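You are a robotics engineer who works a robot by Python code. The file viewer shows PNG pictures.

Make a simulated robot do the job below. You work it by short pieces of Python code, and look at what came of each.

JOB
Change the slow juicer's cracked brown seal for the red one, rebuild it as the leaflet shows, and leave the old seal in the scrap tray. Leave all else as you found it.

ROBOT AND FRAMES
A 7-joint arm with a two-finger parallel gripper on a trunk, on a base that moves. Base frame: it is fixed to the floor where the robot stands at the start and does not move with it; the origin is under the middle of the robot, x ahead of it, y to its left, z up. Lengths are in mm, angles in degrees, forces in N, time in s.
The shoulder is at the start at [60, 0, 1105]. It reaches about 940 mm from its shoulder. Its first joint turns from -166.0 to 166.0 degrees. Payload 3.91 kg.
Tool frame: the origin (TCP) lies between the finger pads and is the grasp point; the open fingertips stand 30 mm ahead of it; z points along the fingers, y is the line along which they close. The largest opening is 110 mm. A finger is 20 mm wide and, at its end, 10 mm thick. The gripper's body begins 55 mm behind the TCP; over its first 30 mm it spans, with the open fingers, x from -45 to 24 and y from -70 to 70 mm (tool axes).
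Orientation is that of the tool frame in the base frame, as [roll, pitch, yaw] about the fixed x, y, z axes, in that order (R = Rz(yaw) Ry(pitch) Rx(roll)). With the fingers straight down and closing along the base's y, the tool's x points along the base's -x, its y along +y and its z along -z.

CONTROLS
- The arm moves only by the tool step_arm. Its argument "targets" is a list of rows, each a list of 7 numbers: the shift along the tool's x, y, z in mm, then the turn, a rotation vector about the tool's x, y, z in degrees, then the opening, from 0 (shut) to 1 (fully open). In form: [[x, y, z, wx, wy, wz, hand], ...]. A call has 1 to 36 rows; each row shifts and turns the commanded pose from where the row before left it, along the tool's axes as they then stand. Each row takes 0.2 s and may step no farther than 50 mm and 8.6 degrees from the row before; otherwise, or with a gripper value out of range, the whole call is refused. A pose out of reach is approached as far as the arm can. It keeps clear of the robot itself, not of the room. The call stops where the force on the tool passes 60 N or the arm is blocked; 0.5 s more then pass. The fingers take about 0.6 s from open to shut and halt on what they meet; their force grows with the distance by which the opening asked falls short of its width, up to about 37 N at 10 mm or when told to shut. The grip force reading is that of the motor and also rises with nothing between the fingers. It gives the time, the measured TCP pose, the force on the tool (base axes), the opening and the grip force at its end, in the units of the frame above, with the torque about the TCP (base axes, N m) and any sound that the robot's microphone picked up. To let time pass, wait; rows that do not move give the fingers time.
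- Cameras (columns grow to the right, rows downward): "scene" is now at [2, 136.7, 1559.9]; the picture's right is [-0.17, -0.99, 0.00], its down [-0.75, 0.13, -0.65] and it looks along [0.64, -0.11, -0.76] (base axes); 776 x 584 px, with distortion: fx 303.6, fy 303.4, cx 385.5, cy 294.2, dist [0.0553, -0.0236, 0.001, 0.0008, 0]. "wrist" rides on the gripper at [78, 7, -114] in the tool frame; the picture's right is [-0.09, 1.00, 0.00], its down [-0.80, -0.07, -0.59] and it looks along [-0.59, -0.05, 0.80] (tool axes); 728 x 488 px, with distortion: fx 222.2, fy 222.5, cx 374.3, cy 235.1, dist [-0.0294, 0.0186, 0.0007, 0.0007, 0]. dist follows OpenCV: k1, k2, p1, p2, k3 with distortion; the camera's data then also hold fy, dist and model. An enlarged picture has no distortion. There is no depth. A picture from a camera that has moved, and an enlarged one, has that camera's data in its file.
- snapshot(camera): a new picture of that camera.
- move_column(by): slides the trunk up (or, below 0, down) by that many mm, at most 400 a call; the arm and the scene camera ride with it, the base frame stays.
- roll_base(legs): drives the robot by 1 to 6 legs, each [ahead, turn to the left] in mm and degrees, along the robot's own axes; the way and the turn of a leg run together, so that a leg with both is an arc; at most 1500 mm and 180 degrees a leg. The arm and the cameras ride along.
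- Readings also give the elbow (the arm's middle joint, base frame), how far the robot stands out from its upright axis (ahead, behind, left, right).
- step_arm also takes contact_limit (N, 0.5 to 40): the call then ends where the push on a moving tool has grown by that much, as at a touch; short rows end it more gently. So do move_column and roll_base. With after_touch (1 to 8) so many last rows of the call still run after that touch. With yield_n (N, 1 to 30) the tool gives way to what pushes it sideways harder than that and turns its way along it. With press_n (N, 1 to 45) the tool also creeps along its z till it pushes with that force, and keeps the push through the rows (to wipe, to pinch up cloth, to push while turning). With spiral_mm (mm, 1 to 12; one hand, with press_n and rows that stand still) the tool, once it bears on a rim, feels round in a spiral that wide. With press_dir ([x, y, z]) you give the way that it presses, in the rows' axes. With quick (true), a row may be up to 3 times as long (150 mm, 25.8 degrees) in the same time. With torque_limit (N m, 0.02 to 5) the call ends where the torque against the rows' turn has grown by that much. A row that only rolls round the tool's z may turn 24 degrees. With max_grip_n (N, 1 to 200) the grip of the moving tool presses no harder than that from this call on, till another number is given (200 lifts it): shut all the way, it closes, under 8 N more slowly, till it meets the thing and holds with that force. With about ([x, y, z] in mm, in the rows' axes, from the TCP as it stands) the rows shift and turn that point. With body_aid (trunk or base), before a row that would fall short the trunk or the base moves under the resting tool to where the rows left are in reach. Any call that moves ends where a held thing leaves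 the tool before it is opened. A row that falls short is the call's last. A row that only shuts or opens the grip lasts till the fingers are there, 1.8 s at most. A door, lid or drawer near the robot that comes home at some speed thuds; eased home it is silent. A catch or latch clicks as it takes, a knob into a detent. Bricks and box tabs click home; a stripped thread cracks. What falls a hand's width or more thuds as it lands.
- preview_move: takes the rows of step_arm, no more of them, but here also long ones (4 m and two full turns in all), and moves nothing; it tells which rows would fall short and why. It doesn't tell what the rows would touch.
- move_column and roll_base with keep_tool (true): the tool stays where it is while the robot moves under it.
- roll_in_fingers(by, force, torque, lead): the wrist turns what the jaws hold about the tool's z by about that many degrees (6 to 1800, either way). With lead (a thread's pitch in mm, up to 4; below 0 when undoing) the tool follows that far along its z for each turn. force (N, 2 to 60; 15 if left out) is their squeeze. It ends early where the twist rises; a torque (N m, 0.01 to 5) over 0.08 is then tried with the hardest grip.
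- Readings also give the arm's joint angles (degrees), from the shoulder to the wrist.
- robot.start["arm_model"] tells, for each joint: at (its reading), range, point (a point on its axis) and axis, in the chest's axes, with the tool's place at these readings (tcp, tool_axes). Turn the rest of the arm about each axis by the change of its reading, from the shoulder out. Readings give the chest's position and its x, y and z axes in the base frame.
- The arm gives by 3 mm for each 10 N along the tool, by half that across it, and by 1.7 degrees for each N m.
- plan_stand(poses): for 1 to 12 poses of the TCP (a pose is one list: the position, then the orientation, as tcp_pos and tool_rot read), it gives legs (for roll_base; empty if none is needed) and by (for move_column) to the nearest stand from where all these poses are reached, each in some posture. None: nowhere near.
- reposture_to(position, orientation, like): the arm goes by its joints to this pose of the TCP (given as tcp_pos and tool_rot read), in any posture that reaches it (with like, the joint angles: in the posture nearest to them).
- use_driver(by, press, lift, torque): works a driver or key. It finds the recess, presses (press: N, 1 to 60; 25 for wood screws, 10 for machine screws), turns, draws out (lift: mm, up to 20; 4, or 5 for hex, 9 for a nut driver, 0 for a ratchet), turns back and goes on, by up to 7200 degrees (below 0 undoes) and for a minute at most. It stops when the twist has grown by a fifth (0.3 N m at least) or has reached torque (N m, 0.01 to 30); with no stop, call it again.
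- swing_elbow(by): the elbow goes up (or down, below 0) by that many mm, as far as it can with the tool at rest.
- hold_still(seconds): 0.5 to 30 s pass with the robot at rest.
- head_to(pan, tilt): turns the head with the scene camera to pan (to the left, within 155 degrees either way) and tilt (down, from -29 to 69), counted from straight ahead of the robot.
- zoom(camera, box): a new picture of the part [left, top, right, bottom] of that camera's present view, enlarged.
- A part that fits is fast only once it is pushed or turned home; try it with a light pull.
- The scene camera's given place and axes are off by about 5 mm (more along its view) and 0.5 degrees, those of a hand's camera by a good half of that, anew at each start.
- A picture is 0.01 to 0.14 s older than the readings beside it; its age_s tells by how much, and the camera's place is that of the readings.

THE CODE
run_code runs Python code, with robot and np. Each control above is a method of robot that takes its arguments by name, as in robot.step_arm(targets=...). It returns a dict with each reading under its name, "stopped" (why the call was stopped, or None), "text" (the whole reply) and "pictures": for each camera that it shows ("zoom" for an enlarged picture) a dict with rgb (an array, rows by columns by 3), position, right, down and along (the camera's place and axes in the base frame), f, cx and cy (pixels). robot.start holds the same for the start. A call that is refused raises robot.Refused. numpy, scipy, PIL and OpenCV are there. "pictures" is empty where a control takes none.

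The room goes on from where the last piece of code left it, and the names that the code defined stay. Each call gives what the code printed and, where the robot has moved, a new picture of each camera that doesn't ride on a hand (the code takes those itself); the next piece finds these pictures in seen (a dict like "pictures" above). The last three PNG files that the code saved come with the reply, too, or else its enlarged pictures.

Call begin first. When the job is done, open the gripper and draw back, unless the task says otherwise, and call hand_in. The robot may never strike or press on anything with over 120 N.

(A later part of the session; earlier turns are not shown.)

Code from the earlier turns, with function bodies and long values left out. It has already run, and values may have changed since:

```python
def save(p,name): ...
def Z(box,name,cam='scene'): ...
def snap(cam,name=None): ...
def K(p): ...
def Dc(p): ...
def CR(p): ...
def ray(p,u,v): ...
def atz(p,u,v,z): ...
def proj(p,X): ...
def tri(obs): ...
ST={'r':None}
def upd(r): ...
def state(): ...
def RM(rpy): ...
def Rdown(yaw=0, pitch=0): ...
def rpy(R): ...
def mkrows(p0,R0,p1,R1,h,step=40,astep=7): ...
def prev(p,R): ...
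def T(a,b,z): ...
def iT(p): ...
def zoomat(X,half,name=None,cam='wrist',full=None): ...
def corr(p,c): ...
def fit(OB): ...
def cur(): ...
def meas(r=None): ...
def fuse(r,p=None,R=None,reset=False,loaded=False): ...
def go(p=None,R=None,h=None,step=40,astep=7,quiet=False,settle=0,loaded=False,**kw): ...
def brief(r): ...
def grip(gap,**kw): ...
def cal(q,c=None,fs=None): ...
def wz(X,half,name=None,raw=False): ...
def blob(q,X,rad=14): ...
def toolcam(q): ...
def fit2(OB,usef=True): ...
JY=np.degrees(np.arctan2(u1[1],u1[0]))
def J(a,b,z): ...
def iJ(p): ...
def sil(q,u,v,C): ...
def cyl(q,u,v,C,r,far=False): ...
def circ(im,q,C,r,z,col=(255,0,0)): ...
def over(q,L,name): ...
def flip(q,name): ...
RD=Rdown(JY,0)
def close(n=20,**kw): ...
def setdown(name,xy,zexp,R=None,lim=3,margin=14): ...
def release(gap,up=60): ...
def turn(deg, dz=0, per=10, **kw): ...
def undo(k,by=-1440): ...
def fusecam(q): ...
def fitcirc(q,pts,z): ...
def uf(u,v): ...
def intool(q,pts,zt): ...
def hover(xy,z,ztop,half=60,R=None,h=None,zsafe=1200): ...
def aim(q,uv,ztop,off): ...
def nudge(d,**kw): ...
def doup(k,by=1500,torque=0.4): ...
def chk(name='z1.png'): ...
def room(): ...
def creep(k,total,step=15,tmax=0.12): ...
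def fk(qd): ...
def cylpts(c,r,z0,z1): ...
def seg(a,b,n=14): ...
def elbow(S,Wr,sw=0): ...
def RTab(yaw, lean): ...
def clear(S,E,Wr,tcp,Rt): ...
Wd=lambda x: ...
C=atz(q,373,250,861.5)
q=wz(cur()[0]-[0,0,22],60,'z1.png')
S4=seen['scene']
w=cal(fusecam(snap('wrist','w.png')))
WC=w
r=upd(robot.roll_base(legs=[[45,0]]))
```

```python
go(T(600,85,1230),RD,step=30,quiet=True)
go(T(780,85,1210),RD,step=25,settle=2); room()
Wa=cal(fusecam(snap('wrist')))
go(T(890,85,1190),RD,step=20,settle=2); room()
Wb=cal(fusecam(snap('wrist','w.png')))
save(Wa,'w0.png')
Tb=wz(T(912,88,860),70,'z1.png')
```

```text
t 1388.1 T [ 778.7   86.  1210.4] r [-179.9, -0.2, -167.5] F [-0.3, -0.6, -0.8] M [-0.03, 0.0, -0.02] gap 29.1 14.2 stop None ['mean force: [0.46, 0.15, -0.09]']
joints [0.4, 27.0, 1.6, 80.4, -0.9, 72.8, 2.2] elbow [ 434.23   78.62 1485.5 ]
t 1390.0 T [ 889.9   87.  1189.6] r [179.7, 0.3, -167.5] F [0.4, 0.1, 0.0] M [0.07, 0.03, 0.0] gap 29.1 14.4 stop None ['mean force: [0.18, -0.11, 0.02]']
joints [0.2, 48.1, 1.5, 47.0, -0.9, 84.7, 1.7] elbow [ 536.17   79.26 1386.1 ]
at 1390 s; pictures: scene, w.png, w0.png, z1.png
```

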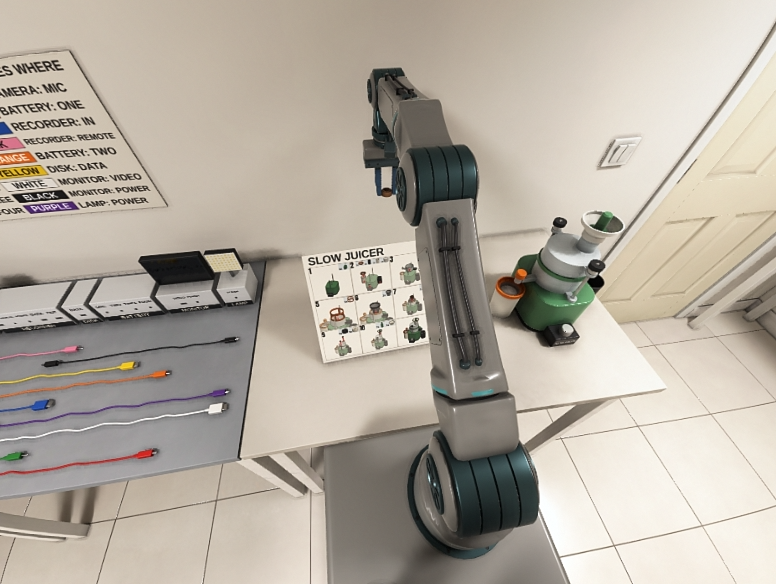

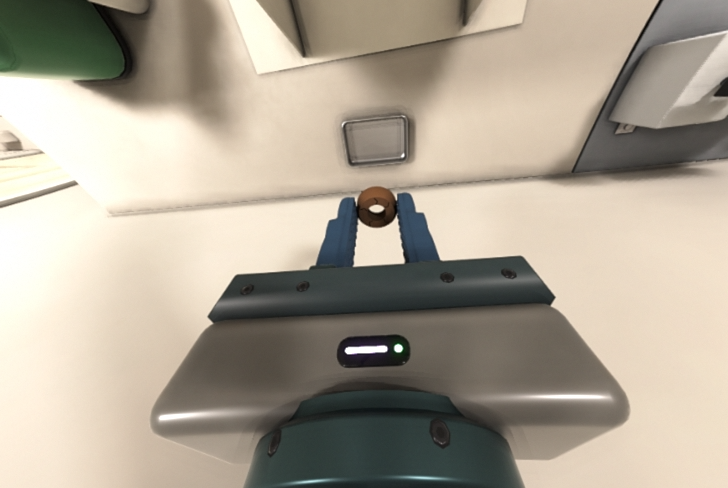

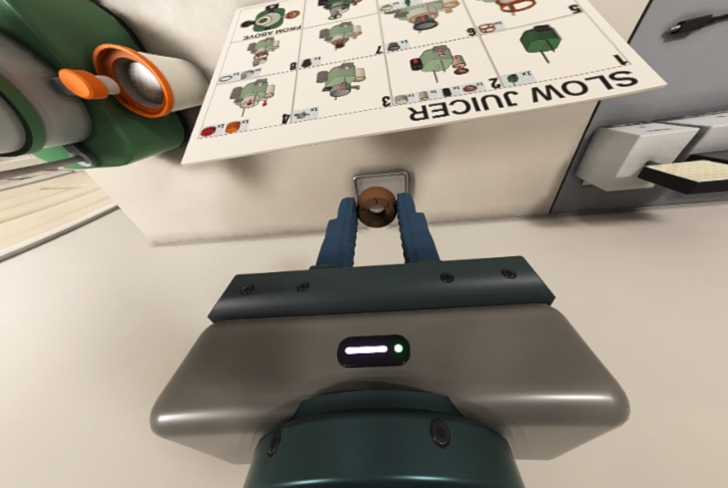

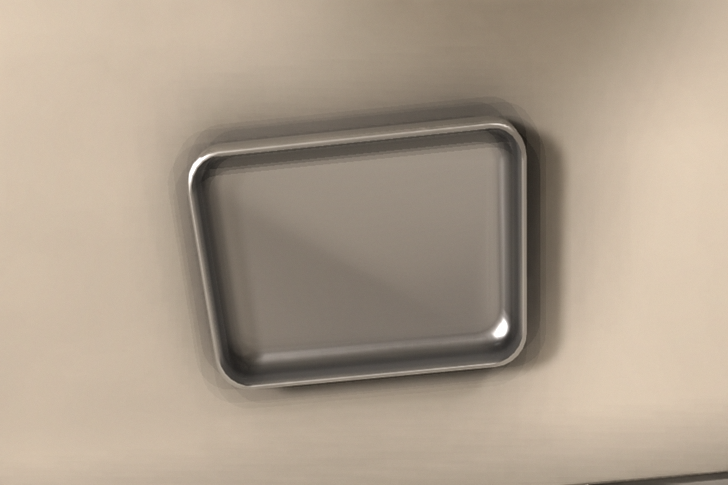

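```python
for uv in [(350,140),(527,240),(370,377),(201,270)]: print(iT(atz(Tb,*uv,868)))
print('wall',iT(atz(Wb,450,185,850)))
TRn,TLn=atz(Wa,181,164,1116),atz(Wa,667,84,1116); print(iT(TRn),iT(TLn))
def foreclear():
    r=ST['r']; Cp=np.array(r['chest position']); Ca=np.array(r['chest axes']).T
    pts,ax,tcp,Rt=fk(r['joint angles']); Wr=Cp+Ca@pts[5]; a5=Ca@ax[4]; E=Cp+Ca@pts[3]
    edge=seg(TRn+[0,0,3],TLn+[0,0,3],100); A=seg(Wr,Wr-a5*260,60); B=seg(E,Wr,80)
    d1=np.linalg.norm(A[:,None]-edge[None],axis=2).min(); d2=np.linalg.norm(B[:,None]-edge[None],axis=2).min()
    print('axis dist',round(d1),'line dist',round(d2),'elbow',iT(E).round(),'trunk',r['chest position'][2]); return d1
go(T(916,88,1100),RD,step=15,settle=1); foreclear()
go(T(916,88,1000),RD,step=12,settle=1,contact_limit=5); foreclear()
go(T(916,88,940),RD,step=8,settle=2,contact_limit=5); foreclear()
q=wz(T(912,88,860),90,'z1.png')
```

```text
[873.84  86.45 868.  ]
[913.42 147.81 868.  ]
[957.76  85.32 868.  ]
[911.01  26.44 868.  ]
wall [1026.03  242.28  850.  ]
[ 747.68 -102.32 1116.  ] [ 731.15  317.22 1116.  ]
t 1391.7 T [ 917.1   89.1 1100.9] r [179.7, 0.3, -167.5] F [0.2, 0.5, -0.5] M [-0.03, -0.05, -0.01] gap 29.1 15.0 stop None 
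axis dist 219 line dist 203 elbow [ 566.   82. 1341.] trunk 1162.2
t 1396.2 T [ 913.3   87.9 1001.9] r [-179.8, 0.1, -167.5] F [0.1, 0.3, -0.3] M [-0.06, 0.0, -0.01] gap 29.1 14.5 stop None 
axis dist 150 line dist 136 elbow [ 580.   82. 1312.] trunk 1162.2
t 1399.2 T [915.8  89.4 941.4] r [-179.8, -0.4, -167.5] F [0.0, -0.4, -0.1] M [0.0, 0.02, -0.02] gap 29.1 14.8 stop None ['mean force: [0.14, -0.04, -0.09]']
axis dist 108 line dist 92 elbow [ 592.   83. 1280.] trunk 1162.2
at 1399 s; pictures: scene, z1.png
```

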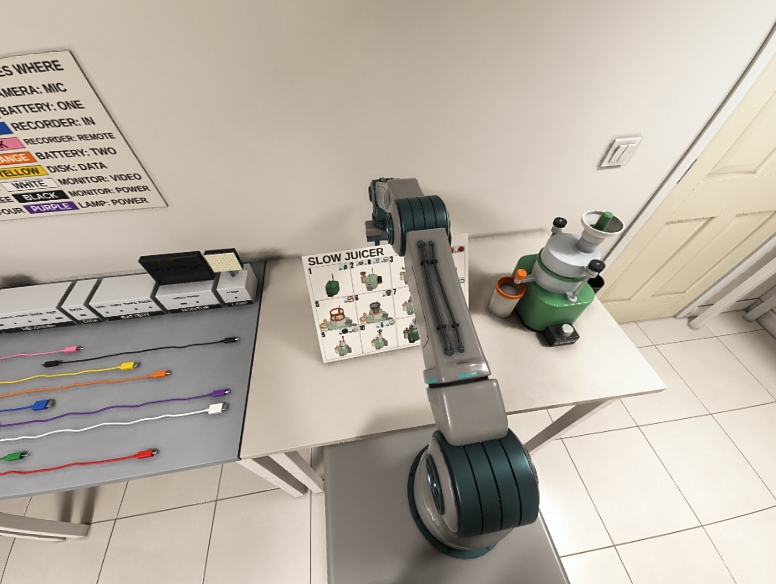

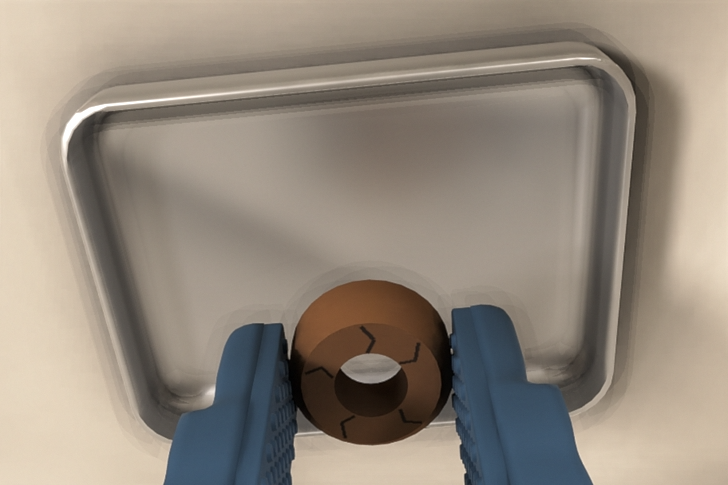

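```python
go(T(917,88,900),RD,step=5,settle=1,contact_limit=4); d=foreclear()
if d>68 and not ST['r']['stopped']:
    r=go(T(917,88,878),RD,step=2,contact_limit=3); foreclear()
q=wz(T(915,88,860),90,'z1.png')
```

```text
t 1401.5 T [917.4  86.8 898.4] r [179.7, 0.1, -167.6] F [-0.4, -0.2, 0.2] M [-0.01, 0.01, -0.03] gap 29.1 14.4 stop None 
axis dist 80 line dist 62 elbow [ 599.   81. 1255.] trunk 1162.2
t 1403.9 T [917.   88.8 886.1] r [179.7, 0.1, -167.6] F [-0.5, -0.5, 1.1] M [-0.01, -0.01, 0.02] gap 29.1 14.1 stop stopped in row 10: the force on the tool changed by as much as was asked; the commanded pose now lies on the row's line, as far along as the tool got ["stopped in row 10: the force on the tool changed by as much as was asked; the commanded pose now lies on the row's line, as far along as the tool got"]
axis dist 70 line dist 51 elbow [ 601.   81. 1244.] trunk 1162.2
at 1404 s; pictures: scene, z1.png
```

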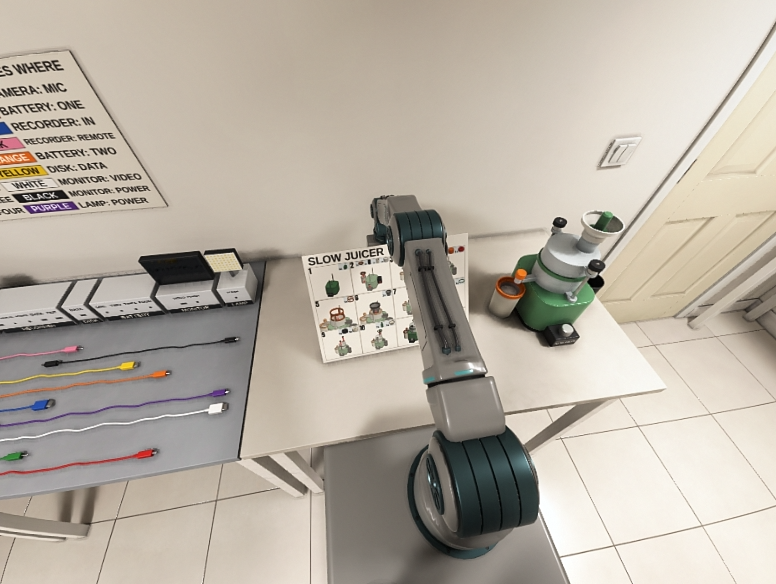

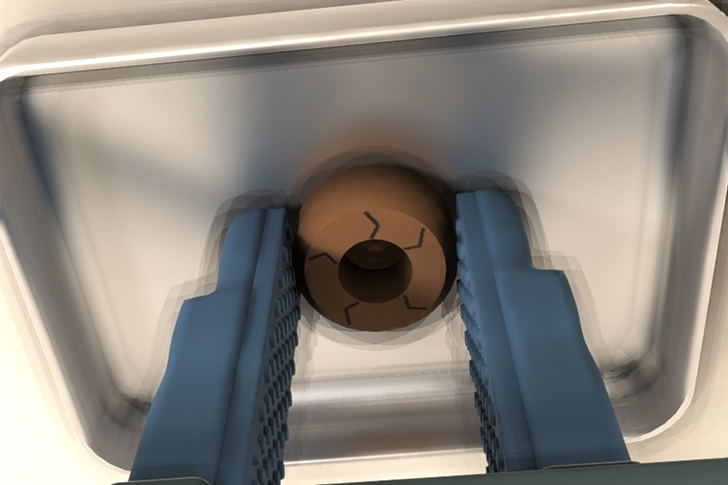

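```python
release(44,0)
go(T(916,88,960),RD,step=10,settle=1)
go(T(910,88,1100),RD,step=20,settle=1)
q=wz(T(915,88,860),70,'z1.png')
go(T(890,85,1200),RD,step=20,quiet=True)
go(T(600,60,1260),RD,h=1,step=30,settle=1)
```

```text
t 1404.9 T [917.1  88.9 885.9] r [179.7, 0.1, -167.6] F [0.2, -0.2, 0.6] M [0.03, 0.0, -0.05] gap 44.3 0.0 stop None ['mean force: [0.05, -0.04, 0.07]']
t 1406.9 T [915.5  87.9 958.8] r [-179.7, -0.1, -167.7] F [0.4, 0.0, 0.1] M [-0.02, -0.02, -0.01] gap 44.3 0.0 stop None 
t 1409.1 T [ 910.4   88.7 1098. ] r [-179.7, -0.1, -167.7] F [-0.5, 0.2, 0.4] M [-0.04, 0.03, 0.0] gap 44.3 0.0 stop None 
t 1413.5 T [ 600.6   59.8 1259.4] r [179.7, 0.1, -167.5] F [0.5, 0.2, 0.3] M [-0.02, 0.0, 0.01] gap 109.8 0.1 stop None
at 1413 s; pictures: scene, z1.png
```

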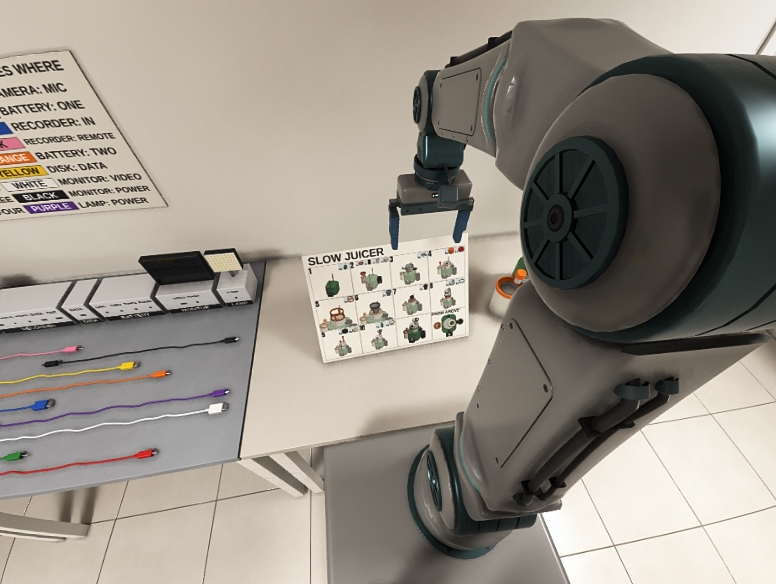

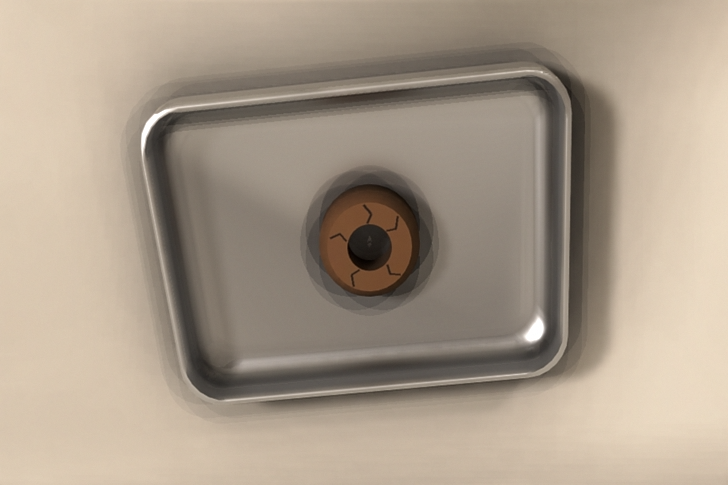

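```python
brief(state())
go(T(540,-150,1270),Rdown(JY-55,20),h=1,settle=2); room()
q=wz(J(0,0,1060),170); flip(q,'z1.png')
go(T(560,200,1280),RD,quiet=True)
r=upd(robot.roll_base(legs=[[-120,0]])); brief(r); fuse(r,reset=True)
upd(robot.hold_still(seconds=2))
qs=zoomat(J(0,0,1030),85,'z2.png',cam='scene')
```

```text
t 1414.0 T [ 600.9   59.8 1259.3] r [179.7, 0.1, -167.6] F [-1.2, 1.0, 0.2] M [0.01, -0.02, 0.0] gap 109.8 0.0 stop None ['mean force: [0.14, 0.33, 0.05]']
t 1416.4 T [ 541.1 -150.5 1270.3] r [179.9, 19.8, 137.4] F [-0.2, 0.8, 0.1] M [0.0, -0.01, -0.04] gap 109.8 0.1 stop None ['mean force: [0.06, -0.24, 0.33]']
joints [20.0, -8.9, -11.0, 118.1, -12.3, 53.0, 30.7] elbow [ 205.24   78.92 1547.8 ]
t 1420.5 T [ 440.7  200.  1280.8] r [180.0, 0.0, -167.3] F [-0.2, -0.9, 0.2] M [-0.01, 0.03, -0.02] gap 109.8 0.1 stop None
at 1422 s; pictures: scene, z1.png, z2.png
```

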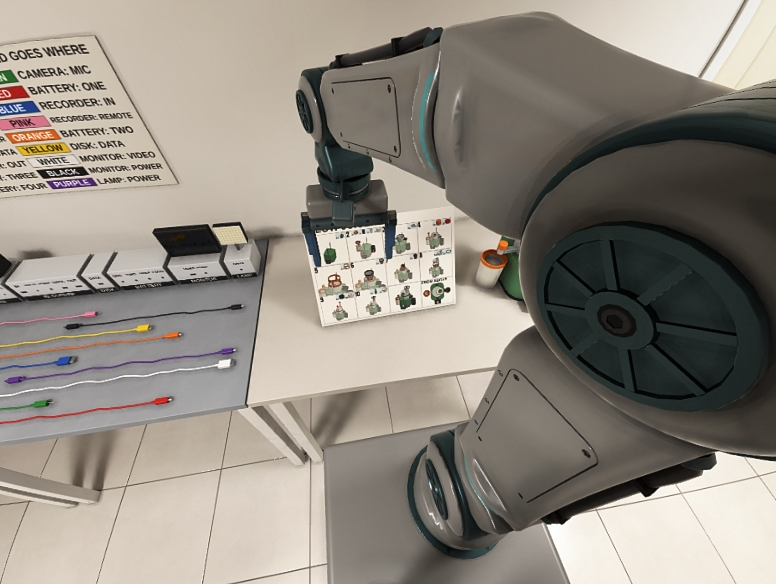

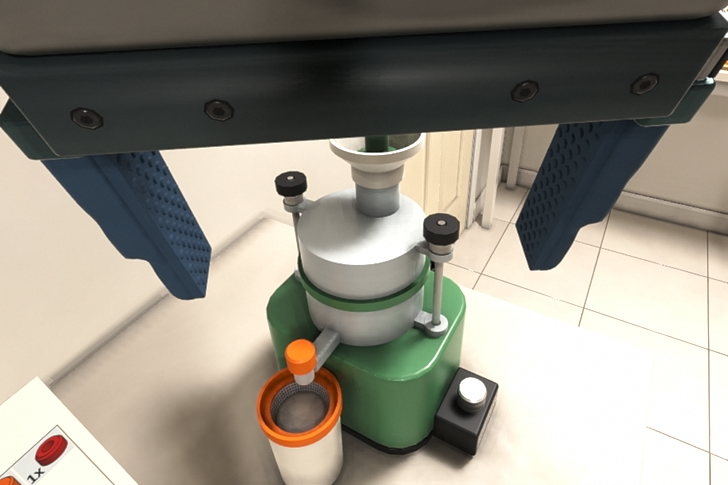

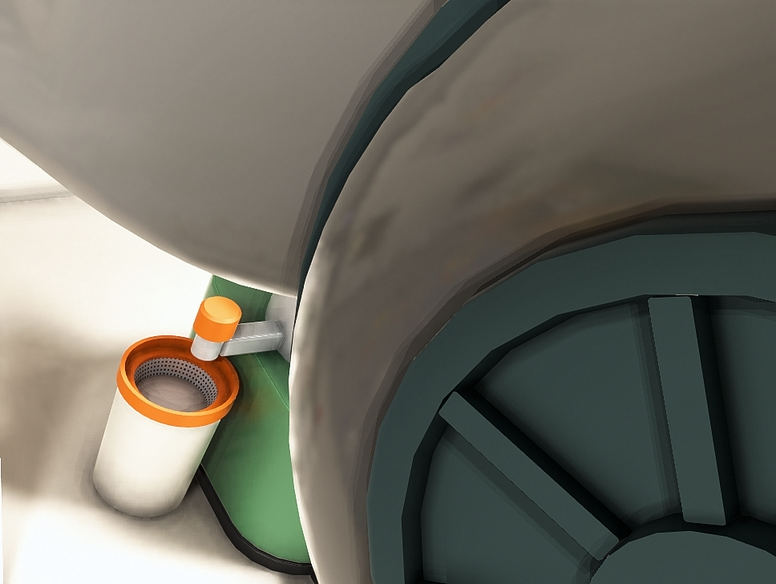

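Request:
hand_in()

```text
Handed in.
```

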